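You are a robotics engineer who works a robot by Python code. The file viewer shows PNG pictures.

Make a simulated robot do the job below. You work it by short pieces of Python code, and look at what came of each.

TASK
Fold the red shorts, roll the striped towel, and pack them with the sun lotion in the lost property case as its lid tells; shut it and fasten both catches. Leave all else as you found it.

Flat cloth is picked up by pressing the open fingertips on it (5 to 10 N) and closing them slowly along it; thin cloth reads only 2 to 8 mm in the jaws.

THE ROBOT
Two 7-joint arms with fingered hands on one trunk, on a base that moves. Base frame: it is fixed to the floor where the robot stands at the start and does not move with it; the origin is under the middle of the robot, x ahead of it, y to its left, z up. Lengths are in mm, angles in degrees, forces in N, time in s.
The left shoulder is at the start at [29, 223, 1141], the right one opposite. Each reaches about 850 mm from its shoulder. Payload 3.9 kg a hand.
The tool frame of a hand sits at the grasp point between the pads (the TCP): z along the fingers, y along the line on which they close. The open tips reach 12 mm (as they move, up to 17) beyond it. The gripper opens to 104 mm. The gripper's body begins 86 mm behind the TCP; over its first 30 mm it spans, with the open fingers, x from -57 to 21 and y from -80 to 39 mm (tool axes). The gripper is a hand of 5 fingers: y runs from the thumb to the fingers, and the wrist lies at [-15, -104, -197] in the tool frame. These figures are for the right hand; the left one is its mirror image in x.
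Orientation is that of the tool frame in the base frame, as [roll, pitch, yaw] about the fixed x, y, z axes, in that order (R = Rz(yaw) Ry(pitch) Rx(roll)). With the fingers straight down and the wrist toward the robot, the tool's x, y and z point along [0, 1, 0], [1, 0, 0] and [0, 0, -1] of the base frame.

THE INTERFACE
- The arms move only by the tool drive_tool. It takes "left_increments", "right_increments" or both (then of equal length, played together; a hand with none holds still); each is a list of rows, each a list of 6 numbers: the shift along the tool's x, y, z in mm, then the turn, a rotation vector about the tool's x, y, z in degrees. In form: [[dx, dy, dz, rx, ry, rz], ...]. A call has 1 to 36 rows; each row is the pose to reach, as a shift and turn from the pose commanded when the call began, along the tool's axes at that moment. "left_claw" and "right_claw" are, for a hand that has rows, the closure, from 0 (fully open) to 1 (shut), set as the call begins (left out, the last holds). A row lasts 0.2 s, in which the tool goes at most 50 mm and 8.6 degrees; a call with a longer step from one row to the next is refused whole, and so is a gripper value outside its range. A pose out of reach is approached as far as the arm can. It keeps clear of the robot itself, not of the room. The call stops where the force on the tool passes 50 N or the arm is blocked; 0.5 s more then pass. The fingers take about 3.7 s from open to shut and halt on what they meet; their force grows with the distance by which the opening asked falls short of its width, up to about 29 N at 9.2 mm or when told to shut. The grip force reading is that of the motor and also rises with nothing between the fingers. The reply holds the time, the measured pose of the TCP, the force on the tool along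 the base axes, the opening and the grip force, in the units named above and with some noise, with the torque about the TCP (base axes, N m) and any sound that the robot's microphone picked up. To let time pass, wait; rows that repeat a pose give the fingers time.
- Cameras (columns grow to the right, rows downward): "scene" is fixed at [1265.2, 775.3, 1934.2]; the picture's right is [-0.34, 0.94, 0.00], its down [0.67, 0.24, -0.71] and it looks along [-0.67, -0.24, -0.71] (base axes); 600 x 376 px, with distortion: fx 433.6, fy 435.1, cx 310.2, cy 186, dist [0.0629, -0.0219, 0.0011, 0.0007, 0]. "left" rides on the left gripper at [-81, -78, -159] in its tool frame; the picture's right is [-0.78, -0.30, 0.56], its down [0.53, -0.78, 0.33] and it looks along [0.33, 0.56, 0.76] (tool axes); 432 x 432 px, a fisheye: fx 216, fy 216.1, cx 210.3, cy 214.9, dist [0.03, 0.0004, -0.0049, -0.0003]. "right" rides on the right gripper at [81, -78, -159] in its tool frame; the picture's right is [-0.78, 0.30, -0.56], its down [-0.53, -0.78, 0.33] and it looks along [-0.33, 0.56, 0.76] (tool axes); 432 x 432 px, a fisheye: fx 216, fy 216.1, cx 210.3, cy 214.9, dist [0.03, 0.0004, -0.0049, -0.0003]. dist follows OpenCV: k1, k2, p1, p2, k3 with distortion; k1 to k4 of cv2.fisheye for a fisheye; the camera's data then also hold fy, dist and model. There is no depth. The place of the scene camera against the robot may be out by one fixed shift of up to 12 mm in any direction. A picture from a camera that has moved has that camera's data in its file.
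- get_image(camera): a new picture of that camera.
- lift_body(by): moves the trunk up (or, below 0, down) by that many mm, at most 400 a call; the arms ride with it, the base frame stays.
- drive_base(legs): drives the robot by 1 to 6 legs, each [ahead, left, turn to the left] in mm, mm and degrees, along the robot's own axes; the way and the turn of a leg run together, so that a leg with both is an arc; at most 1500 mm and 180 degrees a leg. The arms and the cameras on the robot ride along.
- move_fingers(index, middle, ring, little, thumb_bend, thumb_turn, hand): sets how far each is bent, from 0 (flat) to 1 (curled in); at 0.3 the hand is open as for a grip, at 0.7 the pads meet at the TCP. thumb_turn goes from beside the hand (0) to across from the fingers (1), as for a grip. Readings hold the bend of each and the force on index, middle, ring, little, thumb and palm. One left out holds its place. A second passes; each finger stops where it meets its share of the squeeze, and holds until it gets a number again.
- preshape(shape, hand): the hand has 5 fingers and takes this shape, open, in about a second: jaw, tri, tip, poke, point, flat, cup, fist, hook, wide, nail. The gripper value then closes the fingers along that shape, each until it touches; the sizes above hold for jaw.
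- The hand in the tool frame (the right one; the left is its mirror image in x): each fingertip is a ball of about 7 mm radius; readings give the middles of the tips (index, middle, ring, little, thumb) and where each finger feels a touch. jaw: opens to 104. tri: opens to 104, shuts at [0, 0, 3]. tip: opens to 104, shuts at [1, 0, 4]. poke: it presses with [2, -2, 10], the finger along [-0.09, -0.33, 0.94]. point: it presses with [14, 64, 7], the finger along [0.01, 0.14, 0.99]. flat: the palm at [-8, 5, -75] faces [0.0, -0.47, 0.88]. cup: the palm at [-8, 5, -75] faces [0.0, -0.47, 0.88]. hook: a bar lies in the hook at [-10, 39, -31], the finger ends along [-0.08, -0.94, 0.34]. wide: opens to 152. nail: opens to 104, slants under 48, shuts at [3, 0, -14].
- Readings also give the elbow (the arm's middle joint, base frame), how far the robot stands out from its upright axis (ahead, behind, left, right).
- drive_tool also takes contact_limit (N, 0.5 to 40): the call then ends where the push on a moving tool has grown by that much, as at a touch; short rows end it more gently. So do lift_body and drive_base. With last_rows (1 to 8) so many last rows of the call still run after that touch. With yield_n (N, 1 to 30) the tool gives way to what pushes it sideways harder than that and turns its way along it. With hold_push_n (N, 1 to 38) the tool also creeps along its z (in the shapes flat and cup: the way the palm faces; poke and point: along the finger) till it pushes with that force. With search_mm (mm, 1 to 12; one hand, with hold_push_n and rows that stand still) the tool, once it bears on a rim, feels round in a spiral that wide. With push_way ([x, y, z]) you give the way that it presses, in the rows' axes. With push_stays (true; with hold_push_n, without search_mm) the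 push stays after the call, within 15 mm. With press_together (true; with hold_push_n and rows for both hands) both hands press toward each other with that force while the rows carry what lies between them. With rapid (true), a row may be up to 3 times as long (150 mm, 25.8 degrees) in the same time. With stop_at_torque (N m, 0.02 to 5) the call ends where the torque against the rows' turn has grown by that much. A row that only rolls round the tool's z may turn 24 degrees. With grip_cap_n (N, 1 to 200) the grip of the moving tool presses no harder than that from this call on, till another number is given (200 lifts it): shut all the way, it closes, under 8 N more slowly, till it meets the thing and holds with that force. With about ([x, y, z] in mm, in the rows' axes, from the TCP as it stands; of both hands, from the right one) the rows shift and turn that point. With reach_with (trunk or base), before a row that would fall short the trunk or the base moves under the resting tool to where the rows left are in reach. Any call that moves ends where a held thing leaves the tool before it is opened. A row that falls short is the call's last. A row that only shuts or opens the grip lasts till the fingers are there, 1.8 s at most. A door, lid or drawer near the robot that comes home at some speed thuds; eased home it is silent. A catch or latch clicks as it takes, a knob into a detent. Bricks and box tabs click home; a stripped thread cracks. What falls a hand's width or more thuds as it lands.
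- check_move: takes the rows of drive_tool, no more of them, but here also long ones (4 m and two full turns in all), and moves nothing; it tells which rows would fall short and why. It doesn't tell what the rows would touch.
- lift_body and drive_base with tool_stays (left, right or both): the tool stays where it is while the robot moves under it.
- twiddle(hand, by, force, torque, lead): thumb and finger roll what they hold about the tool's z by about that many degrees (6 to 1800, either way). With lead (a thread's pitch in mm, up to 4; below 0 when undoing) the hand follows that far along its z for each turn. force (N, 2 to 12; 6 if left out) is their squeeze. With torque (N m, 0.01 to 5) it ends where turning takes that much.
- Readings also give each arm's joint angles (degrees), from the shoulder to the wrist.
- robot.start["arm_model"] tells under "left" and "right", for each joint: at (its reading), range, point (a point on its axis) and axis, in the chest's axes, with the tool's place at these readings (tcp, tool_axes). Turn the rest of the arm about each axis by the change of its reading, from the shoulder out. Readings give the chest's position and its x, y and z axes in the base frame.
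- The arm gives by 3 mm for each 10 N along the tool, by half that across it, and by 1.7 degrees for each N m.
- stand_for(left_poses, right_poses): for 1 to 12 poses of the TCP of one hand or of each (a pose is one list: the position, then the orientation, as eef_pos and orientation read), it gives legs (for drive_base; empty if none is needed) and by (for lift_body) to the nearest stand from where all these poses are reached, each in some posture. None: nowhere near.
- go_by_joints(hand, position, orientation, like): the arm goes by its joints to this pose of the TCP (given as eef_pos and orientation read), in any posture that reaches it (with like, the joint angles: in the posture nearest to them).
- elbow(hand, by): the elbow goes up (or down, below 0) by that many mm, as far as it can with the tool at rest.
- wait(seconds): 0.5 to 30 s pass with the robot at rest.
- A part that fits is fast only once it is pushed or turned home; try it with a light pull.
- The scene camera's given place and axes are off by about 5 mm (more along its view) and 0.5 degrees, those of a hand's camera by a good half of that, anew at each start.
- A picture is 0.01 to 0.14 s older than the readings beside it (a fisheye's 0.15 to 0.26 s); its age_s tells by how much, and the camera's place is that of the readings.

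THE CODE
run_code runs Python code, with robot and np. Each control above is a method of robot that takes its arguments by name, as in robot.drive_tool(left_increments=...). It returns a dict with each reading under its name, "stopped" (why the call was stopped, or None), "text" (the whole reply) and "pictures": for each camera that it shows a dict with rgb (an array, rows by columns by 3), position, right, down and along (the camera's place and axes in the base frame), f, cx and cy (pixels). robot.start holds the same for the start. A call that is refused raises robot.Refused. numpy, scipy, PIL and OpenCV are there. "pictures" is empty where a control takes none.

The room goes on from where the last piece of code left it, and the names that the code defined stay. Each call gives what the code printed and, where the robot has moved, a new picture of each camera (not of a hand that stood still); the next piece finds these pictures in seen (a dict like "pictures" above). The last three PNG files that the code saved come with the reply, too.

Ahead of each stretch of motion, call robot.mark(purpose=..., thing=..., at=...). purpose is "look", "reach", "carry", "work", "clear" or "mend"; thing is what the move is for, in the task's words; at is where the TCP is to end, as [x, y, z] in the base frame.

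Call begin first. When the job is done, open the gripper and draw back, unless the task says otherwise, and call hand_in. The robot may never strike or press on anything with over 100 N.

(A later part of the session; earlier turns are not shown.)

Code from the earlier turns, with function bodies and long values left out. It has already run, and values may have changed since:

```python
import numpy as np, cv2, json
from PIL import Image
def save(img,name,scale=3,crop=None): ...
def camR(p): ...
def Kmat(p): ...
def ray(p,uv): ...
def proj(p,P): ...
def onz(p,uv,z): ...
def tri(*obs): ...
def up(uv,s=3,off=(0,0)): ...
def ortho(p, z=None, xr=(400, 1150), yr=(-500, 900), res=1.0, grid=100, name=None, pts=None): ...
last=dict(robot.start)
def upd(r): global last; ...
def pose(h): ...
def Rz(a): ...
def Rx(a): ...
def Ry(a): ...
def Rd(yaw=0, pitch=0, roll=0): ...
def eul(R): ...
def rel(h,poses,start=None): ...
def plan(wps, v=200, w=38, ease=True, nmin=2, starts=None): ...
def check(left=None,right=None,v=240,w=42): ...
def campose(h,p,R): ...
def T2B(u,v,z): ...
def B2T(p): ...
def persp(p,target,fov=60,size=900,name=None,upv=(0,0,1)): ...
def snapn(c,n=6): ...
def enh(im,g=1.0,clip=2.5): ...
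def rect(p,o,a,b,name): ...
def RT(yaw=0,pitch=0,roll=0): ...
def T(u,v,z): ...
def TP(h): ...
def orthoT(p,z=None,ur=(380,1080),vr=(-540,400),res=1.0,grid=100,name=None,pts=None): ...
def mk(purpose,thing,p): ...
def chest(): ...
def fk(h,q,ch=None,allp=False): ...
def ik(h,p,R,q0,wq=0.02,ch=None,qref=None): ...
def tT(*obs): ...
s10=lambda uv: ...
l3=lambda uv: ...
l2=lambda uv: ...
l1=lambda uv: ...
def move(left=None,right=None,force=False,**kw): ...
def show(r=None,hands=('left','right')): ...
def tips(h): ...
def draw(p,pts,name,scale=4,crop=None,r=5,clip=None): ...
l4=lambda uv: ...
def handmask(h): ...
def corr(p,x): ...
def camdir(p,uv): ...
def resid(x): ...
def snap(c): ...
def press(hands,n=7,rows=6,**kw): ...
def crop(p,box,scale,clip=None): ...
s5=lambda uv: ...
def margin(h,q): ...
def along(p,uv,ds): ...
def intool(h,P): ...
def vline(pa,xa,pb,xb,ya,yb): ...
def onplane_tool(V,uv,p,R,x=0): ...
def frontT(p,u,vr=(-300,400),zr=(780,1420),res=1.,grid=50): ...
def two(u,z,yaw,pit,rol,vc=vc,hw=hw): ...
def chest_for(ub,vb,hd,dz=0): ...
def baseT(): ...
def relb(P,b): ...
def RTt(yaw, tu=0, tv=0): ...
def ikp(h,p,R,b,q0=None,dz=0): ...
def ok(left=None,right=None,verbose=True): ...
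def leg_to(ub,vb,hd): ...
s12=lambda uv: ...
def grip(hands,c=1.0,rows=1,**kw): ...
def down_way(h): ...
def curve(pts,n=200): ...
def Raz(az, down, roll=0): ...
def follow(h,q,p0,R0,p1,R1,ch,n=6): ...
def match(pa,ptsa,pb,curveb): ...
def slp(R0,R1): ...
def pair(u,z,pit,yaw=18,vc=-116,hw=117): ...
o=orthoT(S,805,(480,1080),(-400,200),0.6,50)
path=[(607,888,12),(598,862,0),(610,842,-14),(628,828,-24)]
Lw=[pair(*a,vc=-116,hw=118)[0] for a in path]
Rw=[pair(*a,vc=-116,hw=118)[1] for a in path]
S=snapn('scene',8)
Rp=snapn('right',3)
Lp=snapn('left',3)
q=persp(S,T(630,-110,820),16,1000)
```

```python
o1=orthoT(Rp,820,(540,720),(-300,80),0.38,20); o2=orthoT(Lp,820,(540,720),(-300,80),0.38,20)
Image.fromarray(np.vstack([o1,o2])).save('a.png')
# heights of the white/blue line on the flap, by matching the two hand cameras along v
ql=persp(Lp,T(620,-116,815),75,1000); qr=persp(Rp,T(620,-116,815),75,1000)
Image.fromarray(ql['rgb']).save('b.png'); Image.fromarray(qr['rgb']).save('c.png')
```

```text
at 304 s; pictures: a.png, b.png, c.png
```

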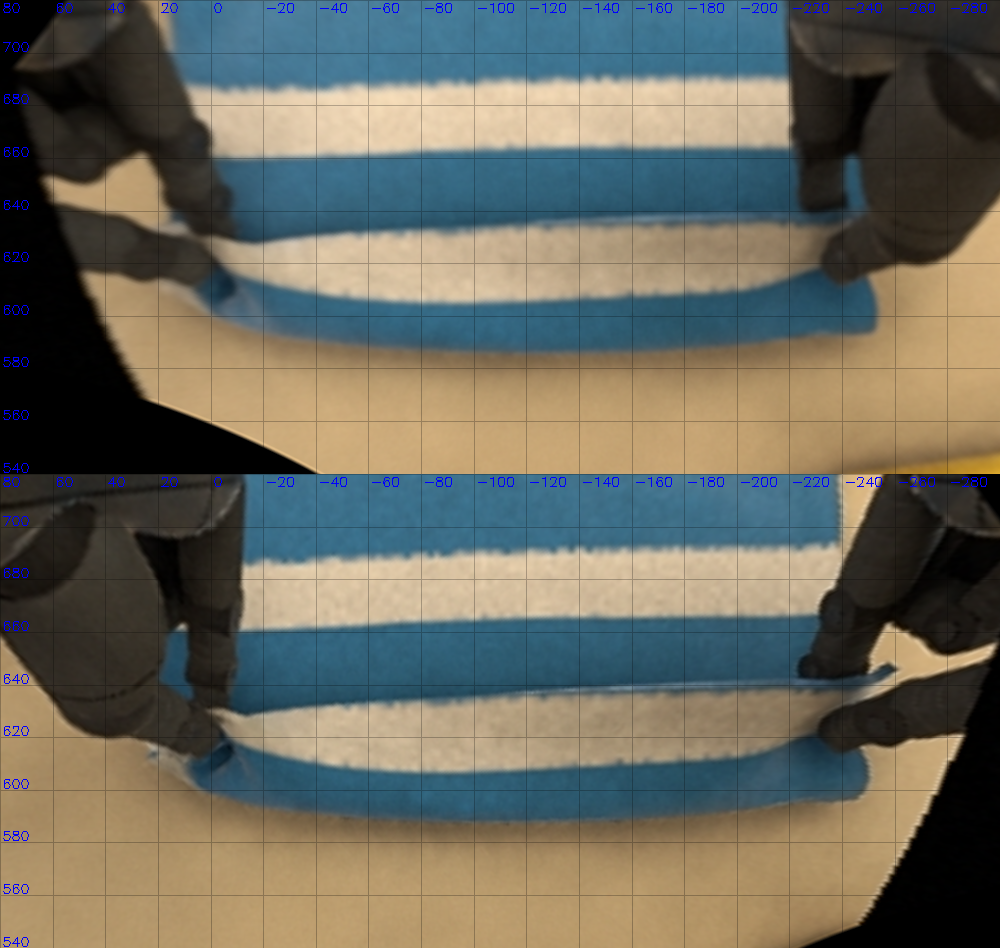

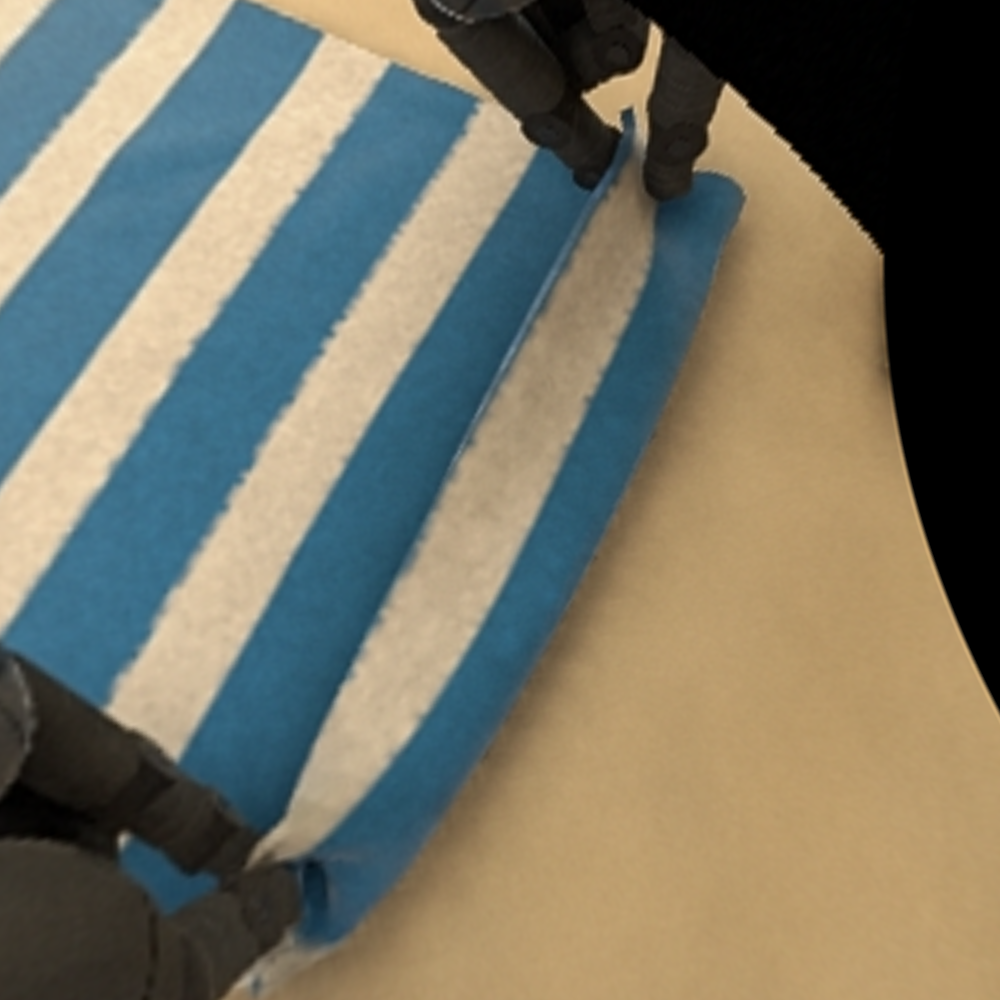

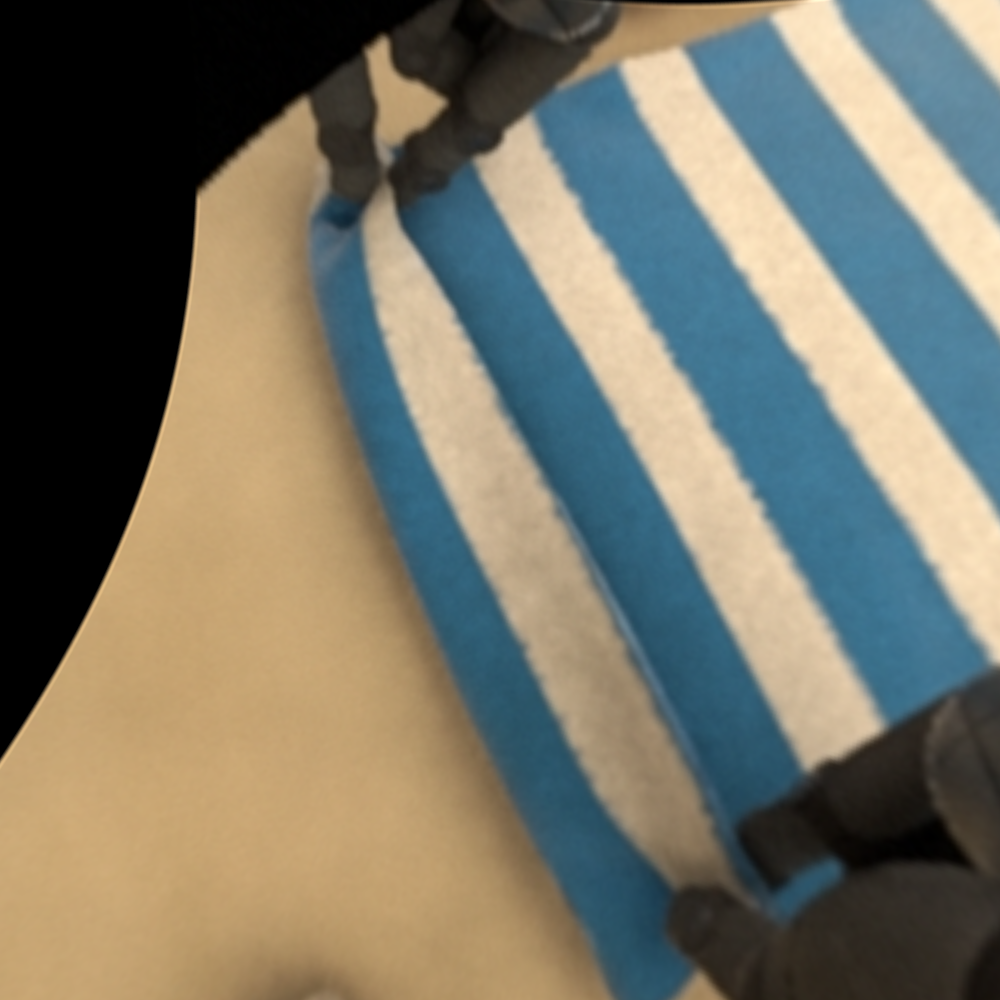

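```python
mk('reach','striped towel',T(603,-209,815))
Rw=[(T(634,-232,832),RT(18,-22)),(T(636,-230,848),RT(18,-15)),(T(620,-218,866),RT(20,-3)),(T(604,-209,858),RT(20,3))]
r=move(right=Rw,v=45,w=20,rc=0.58)
Rp=snapn('right',4); Lp=snapn('left',4)
o1=orthoT(Rp,815,(540,720),(-300,80),0.38,20); o2=orthoT(Lp,815,(540,720),(-300,80),0.38,20)
Image.fromarray(np.vstack([o1,o2])).save('a.png')
ql=persp(Lp,T(610,-200,815),40,900); Image.fromarray(ql['rgb']).save('b.png')
print(last['right_fingertips'])
```

```text
t 306.8 stopped: None | sound: 
  right T [ 603.5 -209.5  857.5] F [-0.4, -0.2, 0.2] w 44.7 g 0.1 ff [0.1, 0.0, 0.0, 0.0, 0.1, 0.0] j [81.9, 42.0, -113.0, 127.1, 23.1, -64.2, 87.4] elb [ 484. -545. 1153.]
  >> ["right joints allow a turn about the tool's z of: [100.0, -50.0]"]
[[-0.1, 29.6, 4.3], [-8.8, -3.4, -46.7], [-25.3, -7.9, -56.1], [-36.0, -8.9, -61.9], [0.4, -30.1, 3.6]]
at 307 s; pictures: scene, right, a.png, b.png
```

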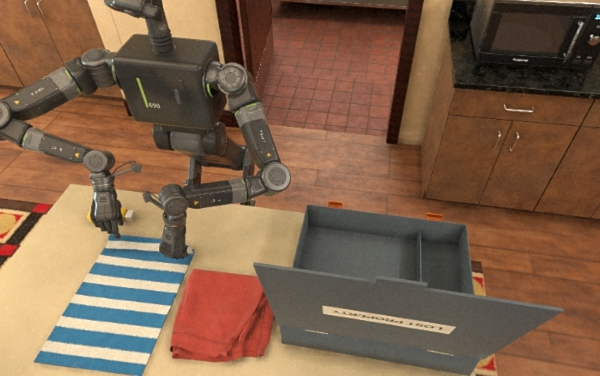

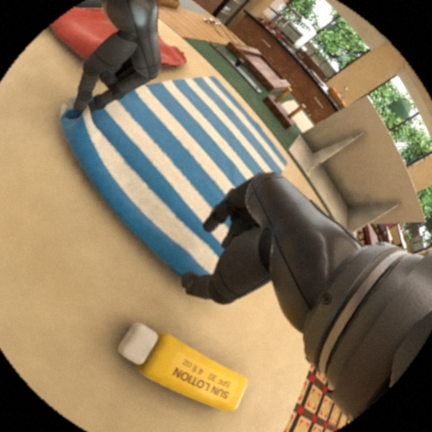

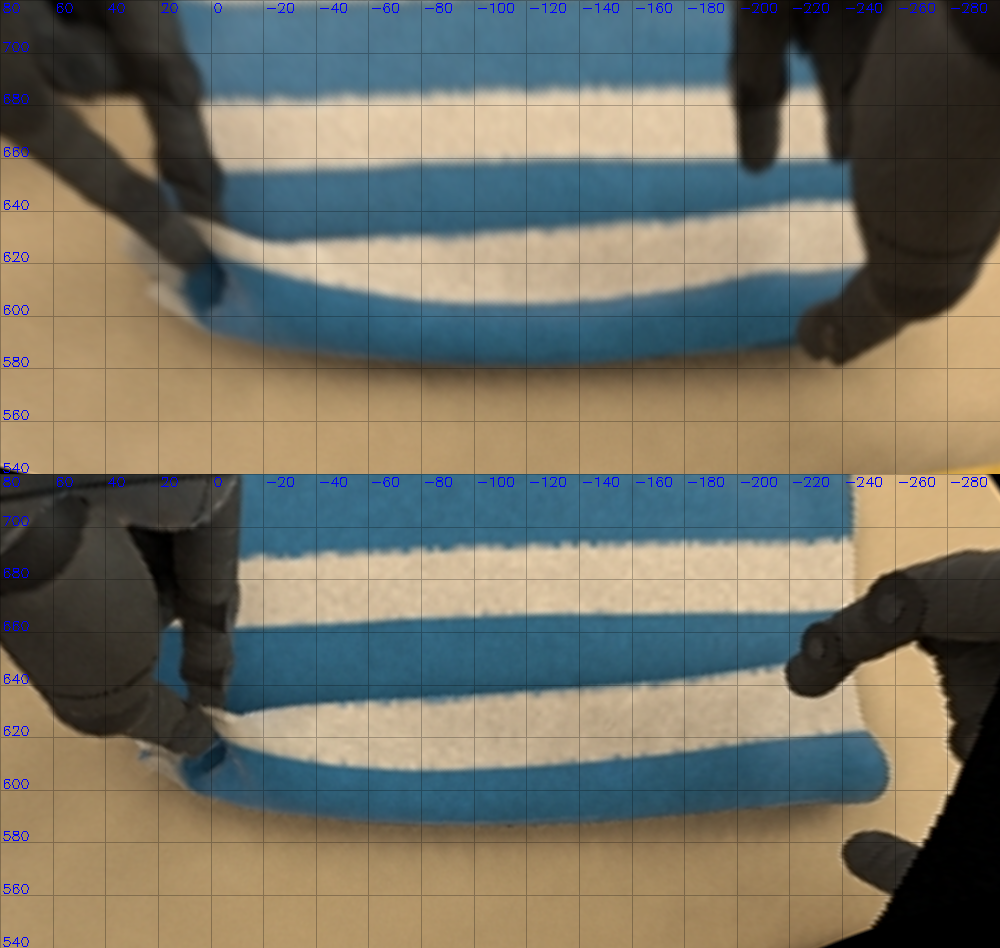

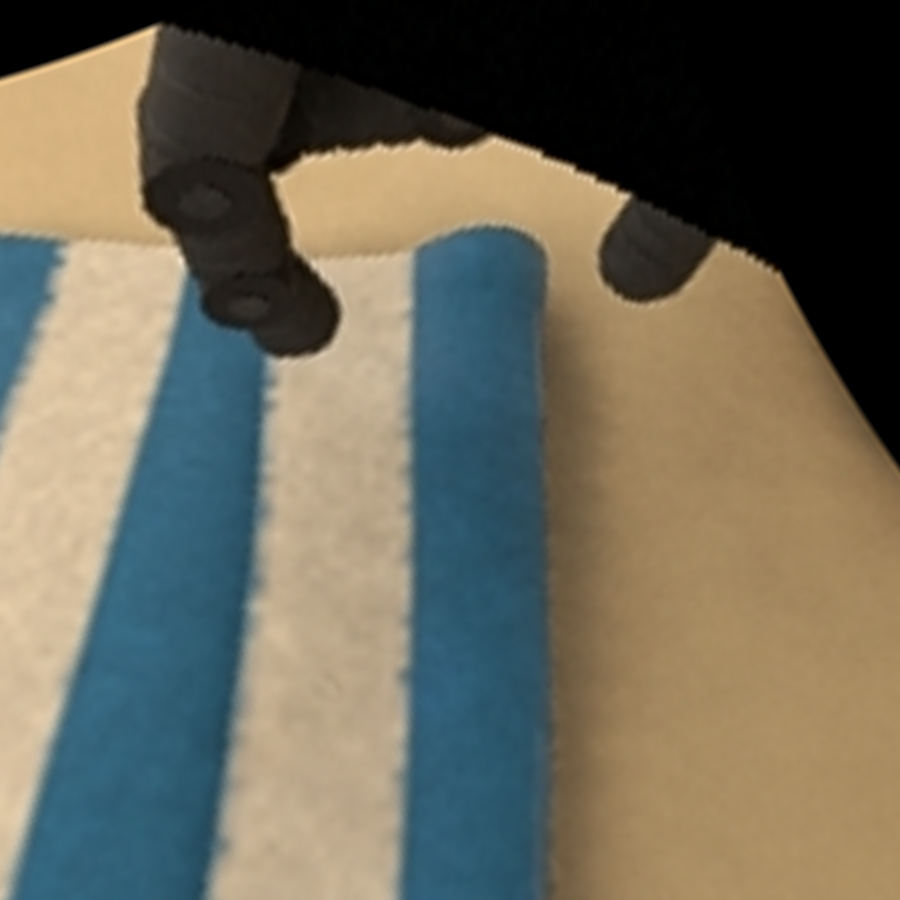

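```python
mk('reach','striped towel',T(603,-9,815))
Lw=[(T(639,5,831),RT(-18,-22)),(T(643,6,848),RT(-18,-15)),(T(624,-2,868),RT(-20,-3)),(T(604,-9,858),RT(-20,3))]
r=move(left=Lw,v=45,w=20,lc=0.58)
Rp=snapn('right',4); Lp=snapn('left',4); S=snapn('scene',8)
o1=orthoT(Rp,815,(540,720),(-300,80),0.38,20); o2=orthoT(Lp,815,(540,720),(-300,80),0.38,20)
Image.fromarray(np.vstack([o1,o2])).save('a.png')
q=persp(S,T(630,-60,820),12,900); Image.fromarray(enh(q['rgb'],clip=1.5)).save('b.png')
print(last['left_fingertips'])
```

```text
t 309.7 stopped: None | sound: 
  left T [603.9  -8.9 858.4] F [0.1, 0.0, 0.3] w 45.0 g 0.0 ff [0.1, 0.0, 0.0, 0.1, 0.0, 0.1] j [31.4, 41.3, -54.8, 127.7, 21.0, -77.1, 46.6] elb [371. 309. 985.]
  >> ["left joints allow a turn about the tool's z of: [230.0, -50.0]"]
[[-0.1, 28.3, 3.9], [9.5, -4.2, -47.4], [24.6, -7.7, -55.5], [35.9, -7.6, -62.3], [0.5, -29.8, 2.5]]
at 310 s; pictures: scene, left, a.png, b.png
```

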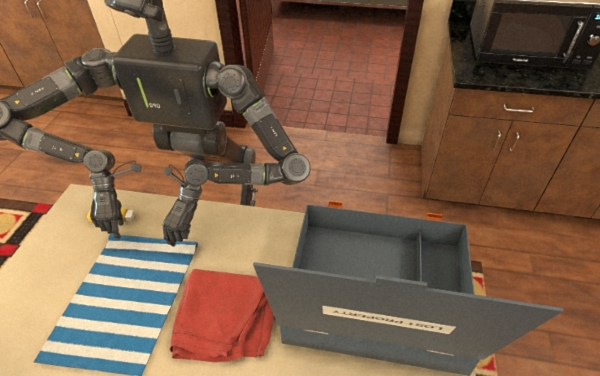

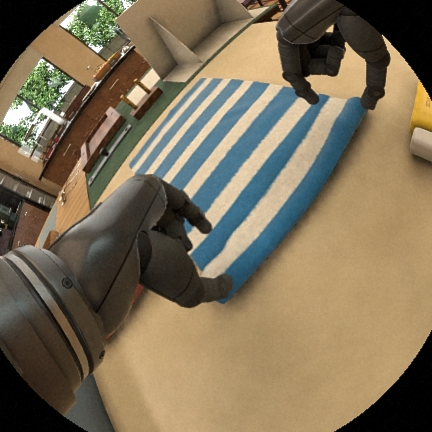

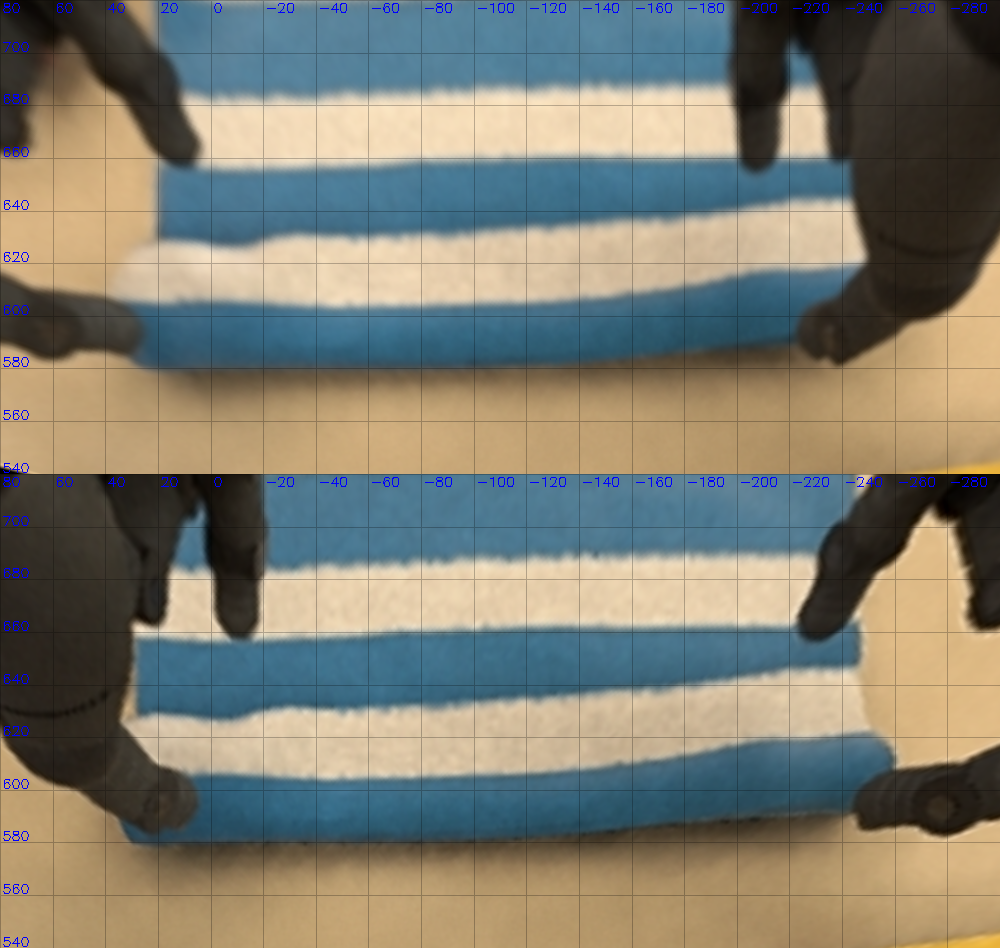

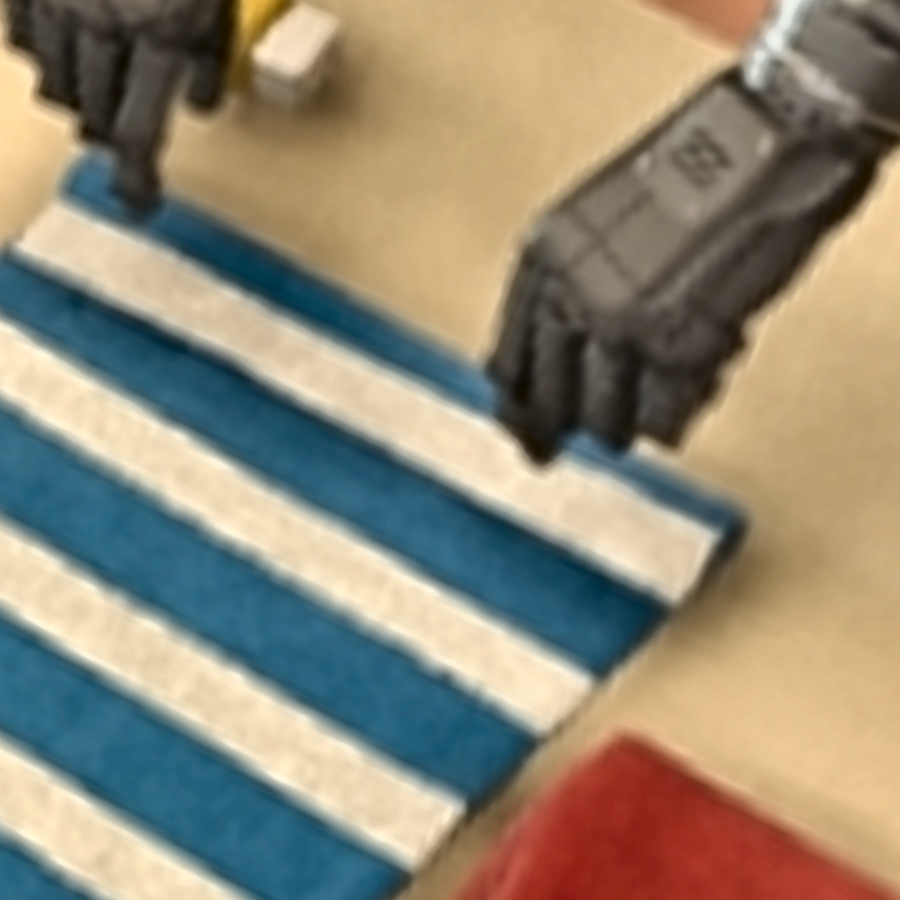

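```python
mk('work','striped towel',T(608,-209,817))
r=move(left=[(T(590,-9,838),RT(-20,8)),(T(589,-9,817),RT(-20,8))],right=[(T(600,-209,838),RT(20,8)),(T(599,-209,817),RT(20,8))],v=45,lc=0.66,rc=0.66,grip_cap_n=14)
Rp=snapn('right',3); Lp=snapn('left',3)
ql=persp(Lp,T(600,-205,815),30,700); qr=persp(Rp,T(590,-10,815),30,700); Image.fromarray(np.hstack([qr['rgb'],ql['rgb']])).save('a.png')
print([B2T(t).round() for t in tips('left')[[0,4]]],[B2T(t).round() for t in tips('right')[[0,4]]])
```

```text
t 311.6 stopped: None | sound: 
  left T [588.5  -8.4 817.5] F [-0.2, 0.6, -0.4] w 36.3 g 0.1 ff [0.0, 0.0, 0.0, 0.0, 0.1, 0.0] j [22.6, 43.2, -57.0, 126.9, 8.2, -67.0, 49.7] elb [333. 318. 973.]
  right T [ 599.1 -208.6  817.1] F [-0.3, -0.3, 0.2] w 35.7 g 0.0 ff [0.1, 0.0, 0.1, 0.0, 0.0, 0.0] j [73.5, 42.2, -114.9, 124.5, 7.1, -62.7, 92.8] elb [ 472. -546. 1116.]
  >> ["left joints allow a turn about the tool's z of: [270.0, -90.0]", "right joints allow a turn about the tool's z of: [100.0, -70.0]"]
[array([612., -17., 817.]), array([565.,   1., 811.])] [array([ 624., -200.,  817.]), array([ 575., -217.,  810.])]
at 312 s; pictures: scene, right, left, a.png
```

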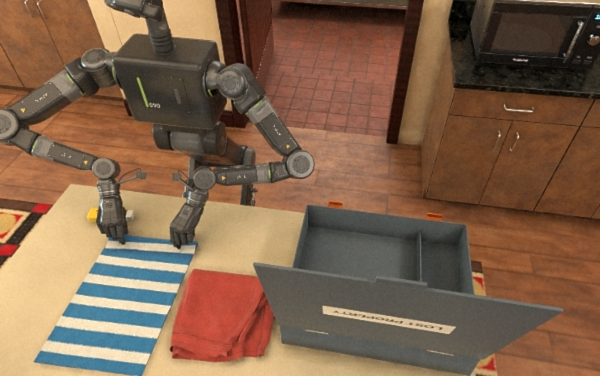

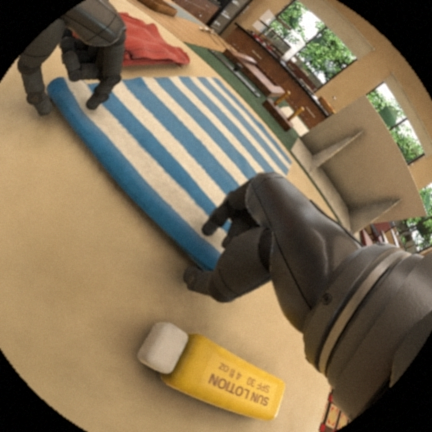

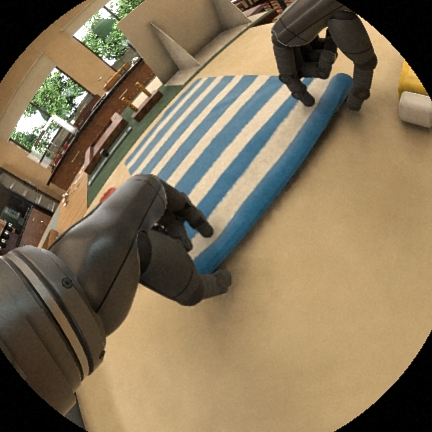

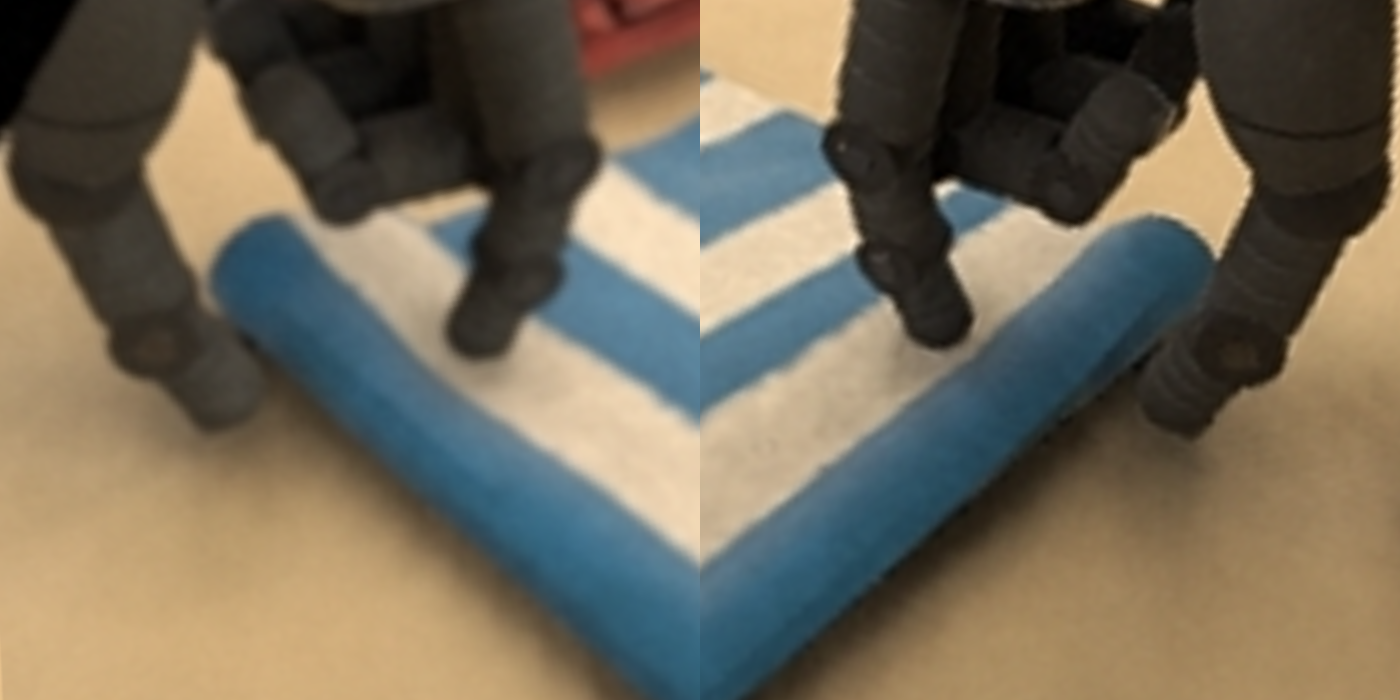

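```python
r=move(left=[(T(598,-10,816),RT(-20,6))],right=[(T(609,-208,816),RT(20,6))],v=8,lc=1.0,rc=1.0,ease=False,hold=3)
Rp=snapn('right',3); Lp=snapn('left',3)
ql=persp(Lp,T(610,-205,820),30,700); qr=persp(Rp,T(600,-10,820),30,700); Image.fromarray(np.hstack([qr['rgb'],ql['rgb']])).save('a.png')
print(last['left_fingertips'],last['right_fingertips'])
```

```text
t 314.3 stopped: None | sound: 
  left T [597.9 -10.5 816.2] F [0.1, -1.1, 2.1] w 0.0 g 14.1 ff [0.0, 0.0, 0.0, 0.0, 0.0, 0.1] j [24.5, 42.0, -56.8, 124.6, 11.4, -67.4, 48.3] elb [343. 313. 973.]
  right T [ 608.8 -208.   816.5] F [-0.4, 0.7, 2.4] w 0.0 g 14.0 ff [0.0, 0.1, 0.1, 0.1, 0.0, 0.0] j [74.8, 41.5, -114.3, 122.2, 11.4, -60.4, 91.0] elb [ 477. -544. 1122.]
  >> ["left joints allow a turn about the tool's z of: [240.0, -90.0]", "right joints allow a turn about the tool's z of: [100.0, -60.0]"]
[[-2.4, 7.0, 5.3], [9.9, -4.1, -54.7], [24.3, -7.2, -62.3], [36.0, -7.7, -66.8], [-0.7, -9.0, 3.7]] [[1.2, 4.9, 3.8], [-9.0, -2.7, -53.2], [-25.2, -7.9, -62.4], [-35.7, -8.0, -66.6], [0.8, -11.9, 4.0]]
at 314 s; pictures: scene, right, left, a.png
```

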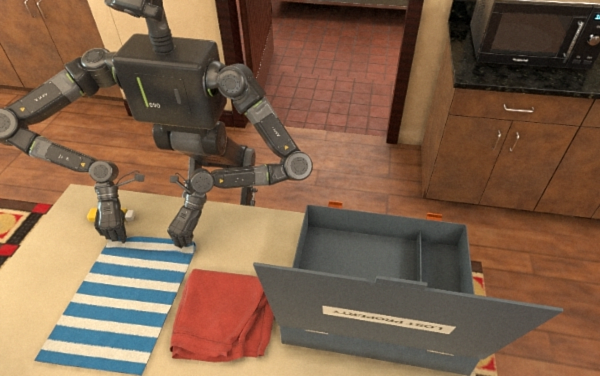

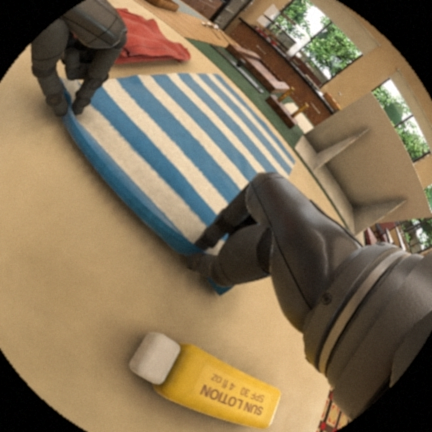

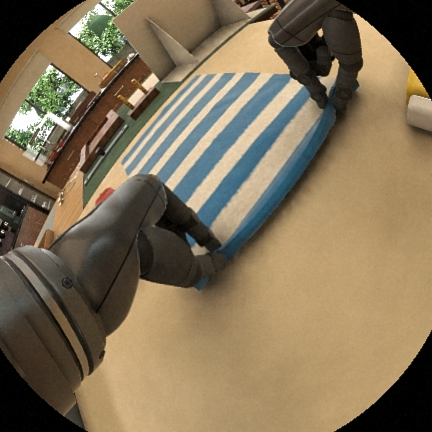

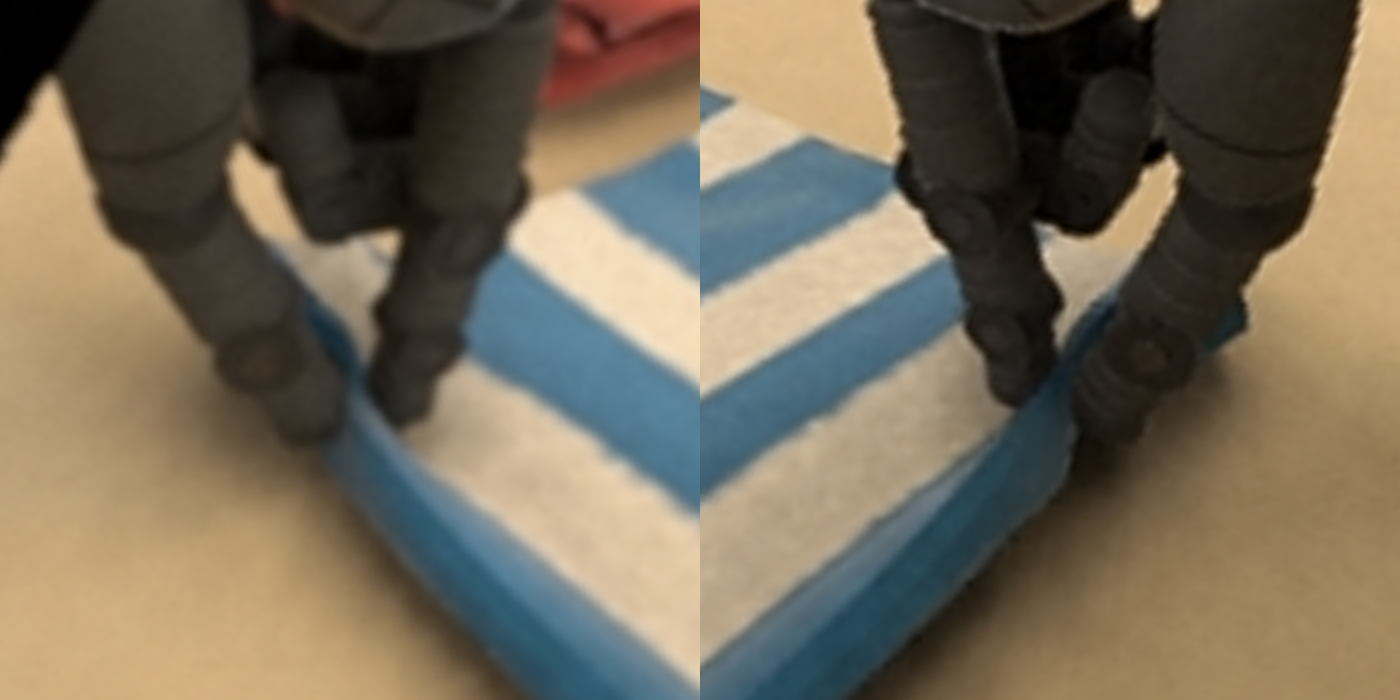

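```python
path=[(605,834,2),(626,847,-8),(652,843,-18),(672,829,-25)]
Lw=[(T(u,-10,z),RT(-20,p)) for u,z,p in path]; Rw=[(T(u+9,-209,z),RT(20,p)) for u,z,p in path]
mk('work','striped towel',Rw[-1][0])
r=move(left=Lw,right=Rw,v=70,w=25)
Rp=snapn('right',3); Lp=snapn('left',3); S=snapn('scene',8)
o1=orthoT(Rp,818,(580,760),(-300,80),0.38,20); o2=orthoT(Lp,818,(580,760),(-300,80),0.38,20)
Image.fromarray(np.vstack([o1,o2])).save('a.png')
ql=persp(Lp,T(670,-205,820),36,700); qr=persp(Rp,T(660,-10,820),36,700); Image.fromarray(np.hstack([qr['rgb'],ql['rgb']])).save('b.png')
q=persp(S,T(760,-110,810),20,900); Image.fromarray(enh(q['rgb'],clip=1.5)).save('c.png')
```

```text
t 316.8 stopped: None | sound: 
  left T [672.7 -10.1 828.1] F [-0.1, -1.0, -0.4] w 0.0 g 14.2 ff [0.0, 0.0, 0.0, 0.0, 0.0, 0.0] j [49.2, 25.1, -56.0, 91.2, 46.4, -90.7, 30.4] elb [ 465.  230. 1007.]
  right T [ 681.7 -208.6  827.6] F [-0.4, 0.7, 0.2] w 0.0 g 14.1 ff [0.0, 0.0, 0.0, 0.0, 0.1, 0.0] j [88.8, 25.1, -114.0, 88.0, 78.5, -56.9, 48.7] elb [ 536. -462. 1181.]
  >> ["left joints allow a turn about the tool's z of: [100.0, -120.0]", "right joints allow a turn about the tool's z of: [120.0, -100.0]"]
at 317 s; pictures: scene, right, left, a.png, b.png, c.png
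```

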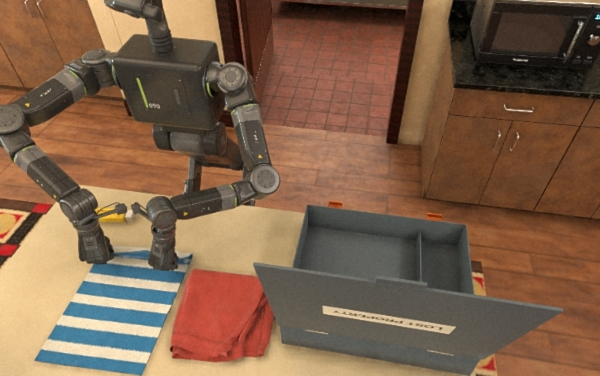

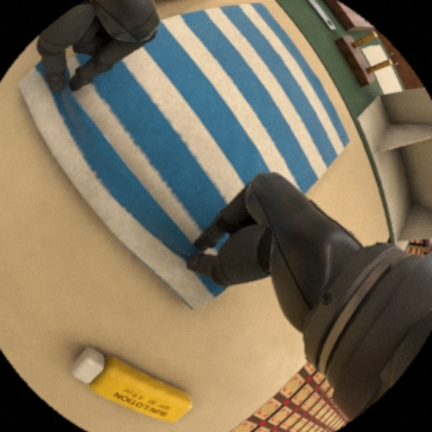

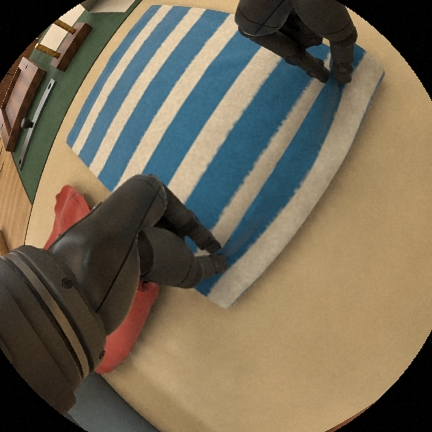

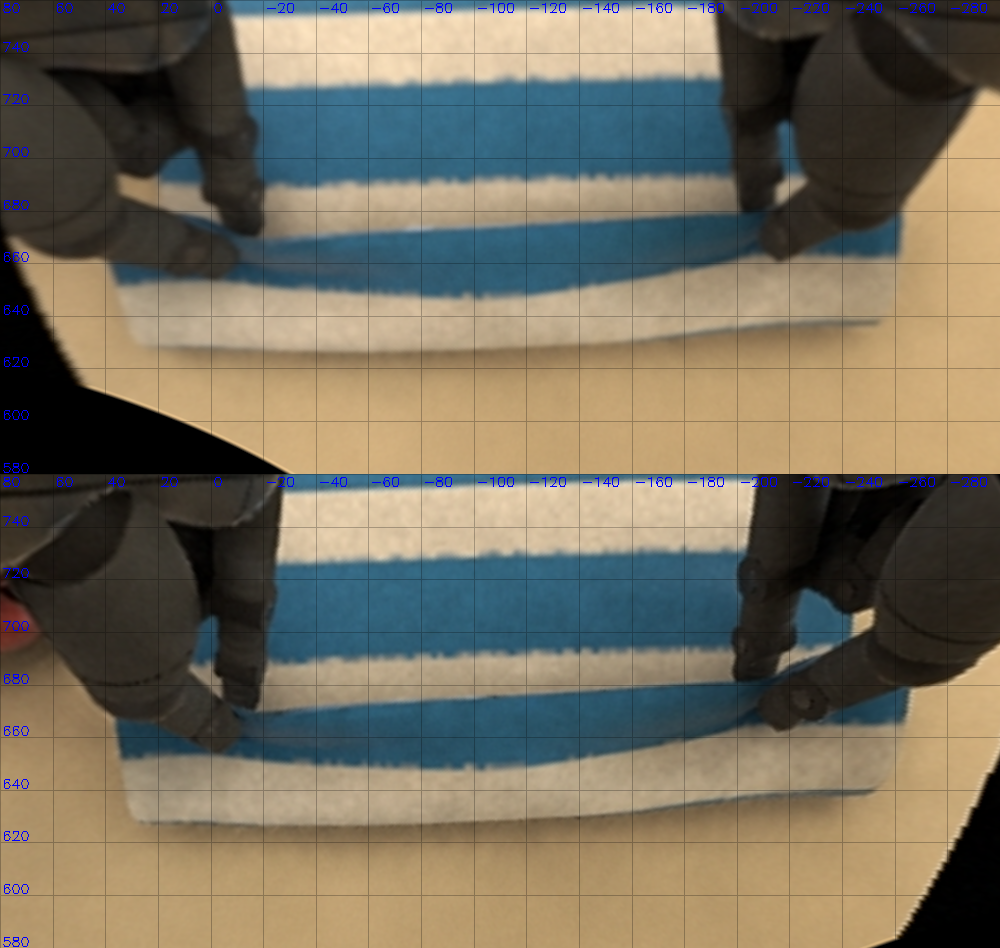

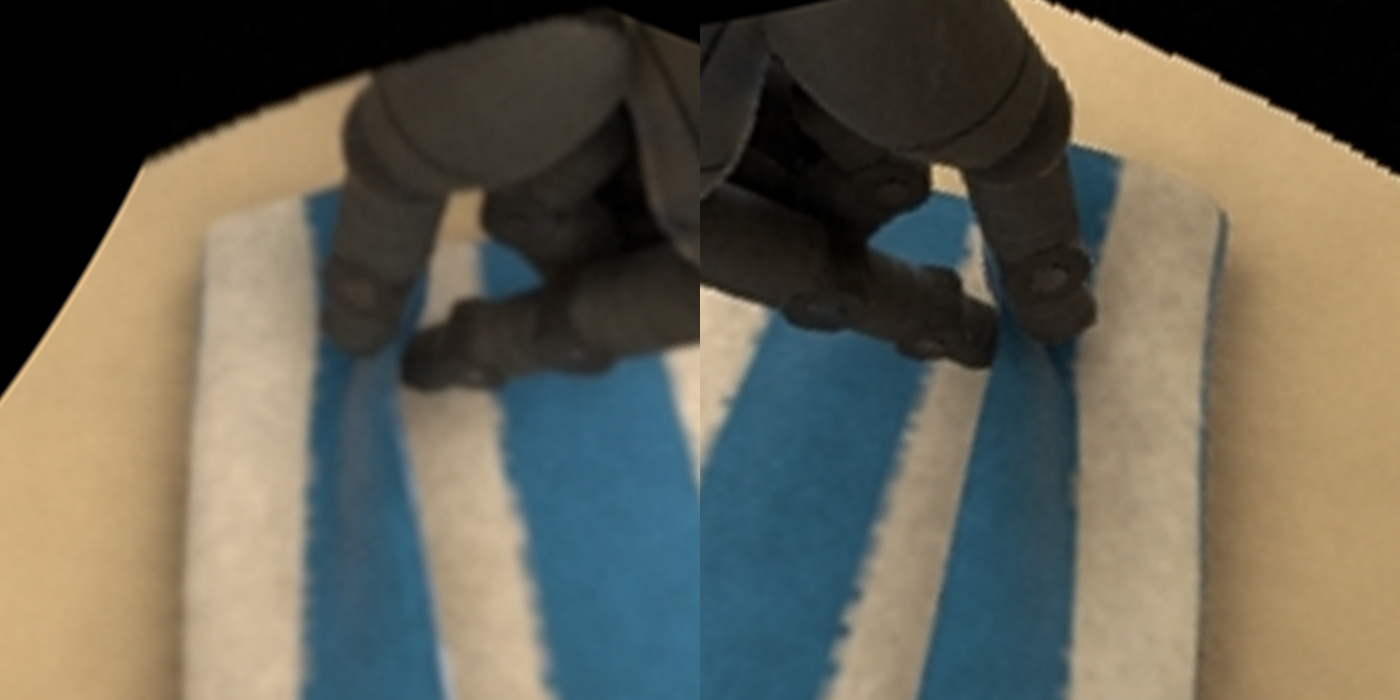

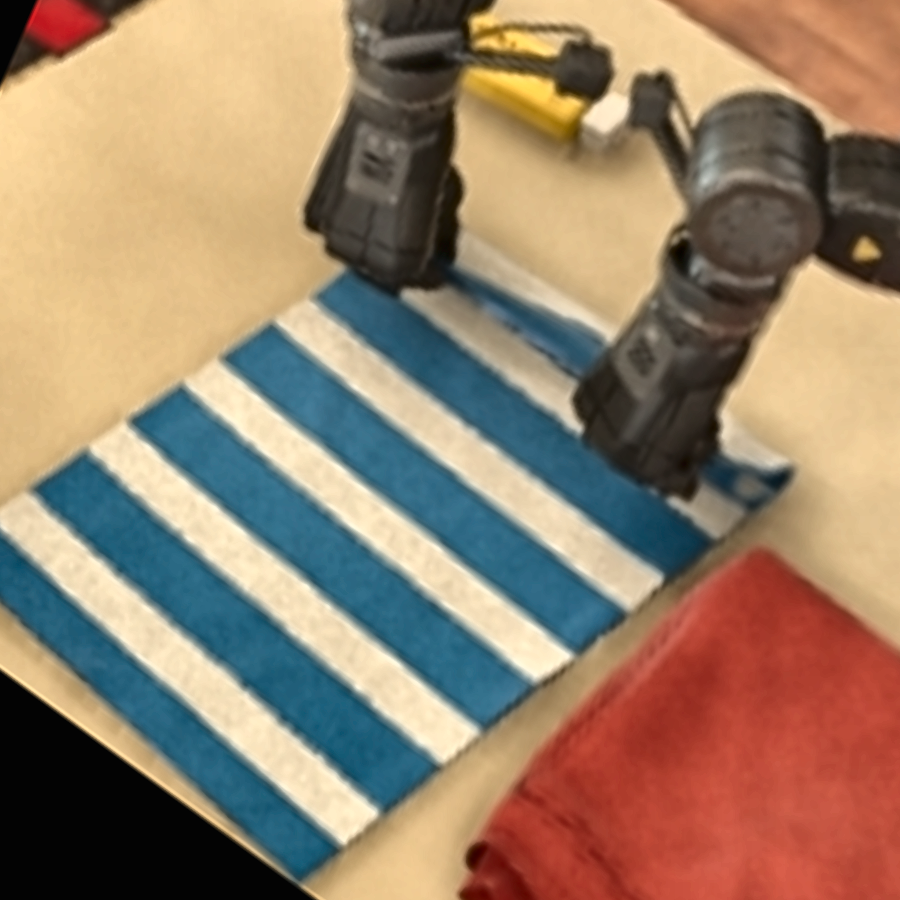

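```python
path=[(679,831,-24),(683,846,-18),(668,868,-5),(635,872,8)]
Lw=[(T(u,-10-(8 if i>1 else 0)*(i-1),z),RT(-20+2*i,p)) for i,(u,z,p) in enumerate(path)]; Rw=[(T(u+9,-209+(8 if i>1 else 0)*(i-1),z),RT(20-2*i,p)) for i,(u,z,p) in enumerate(path)]
mk('clear','striped towel',Rw[-1][0])
r=move(left=Lw,right=Rw,v=50,w=22,lc=0.62,rc=0.62)
Rp=snapn('right',3); Lp=snapn('left',3); S=snapn('scene',8)
o1=orthoT(Rp,818,(580,760),(-300,80),0.38,20); o2=orthoT(Lp,818,(580,760),(-300,80),0.38,20)
Image.fromarray(np.vstack([o1,o2])).save('a.png')
q=persp(S,T(670,-90,810),14,900); Image.fromarray(enh(q['rgb'],clip=1.5)).save('c.png')
```

```text
t 319.4 stopped: None | sound: 
  left T [634.5 -25.5 871.6] F [0.2, -0.4, -0.3] w 39.3 g 0.1 ff [0.0, 0.0, 0.0, 0.0, 0.0, 0.1] j [34.5, 36.7, -57.1, 125.1, 13.6, -79.4, 52.9] elb [391. 288. 979.]
  right T [ 643.9 -193.4  872.3] F [0.1, -0.3, 0.0] w 40.8 g 0.1 ff [0.0, 0.1, 0.0, 0.1, 0.0, 0.0] j [85.5, 36.7, -114.3, 122.5, 21.8, -66.1, 95.6] elb [ 503. -521. 1166.]
  >> ["left joints allow a turn about the tool's z of: [240.0, -50.0]", "right joints allow a turn about the tool's z of: [100.0, -60.0]"]
at 319 s; pictures: scene, right, left, a.png, c.png
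```

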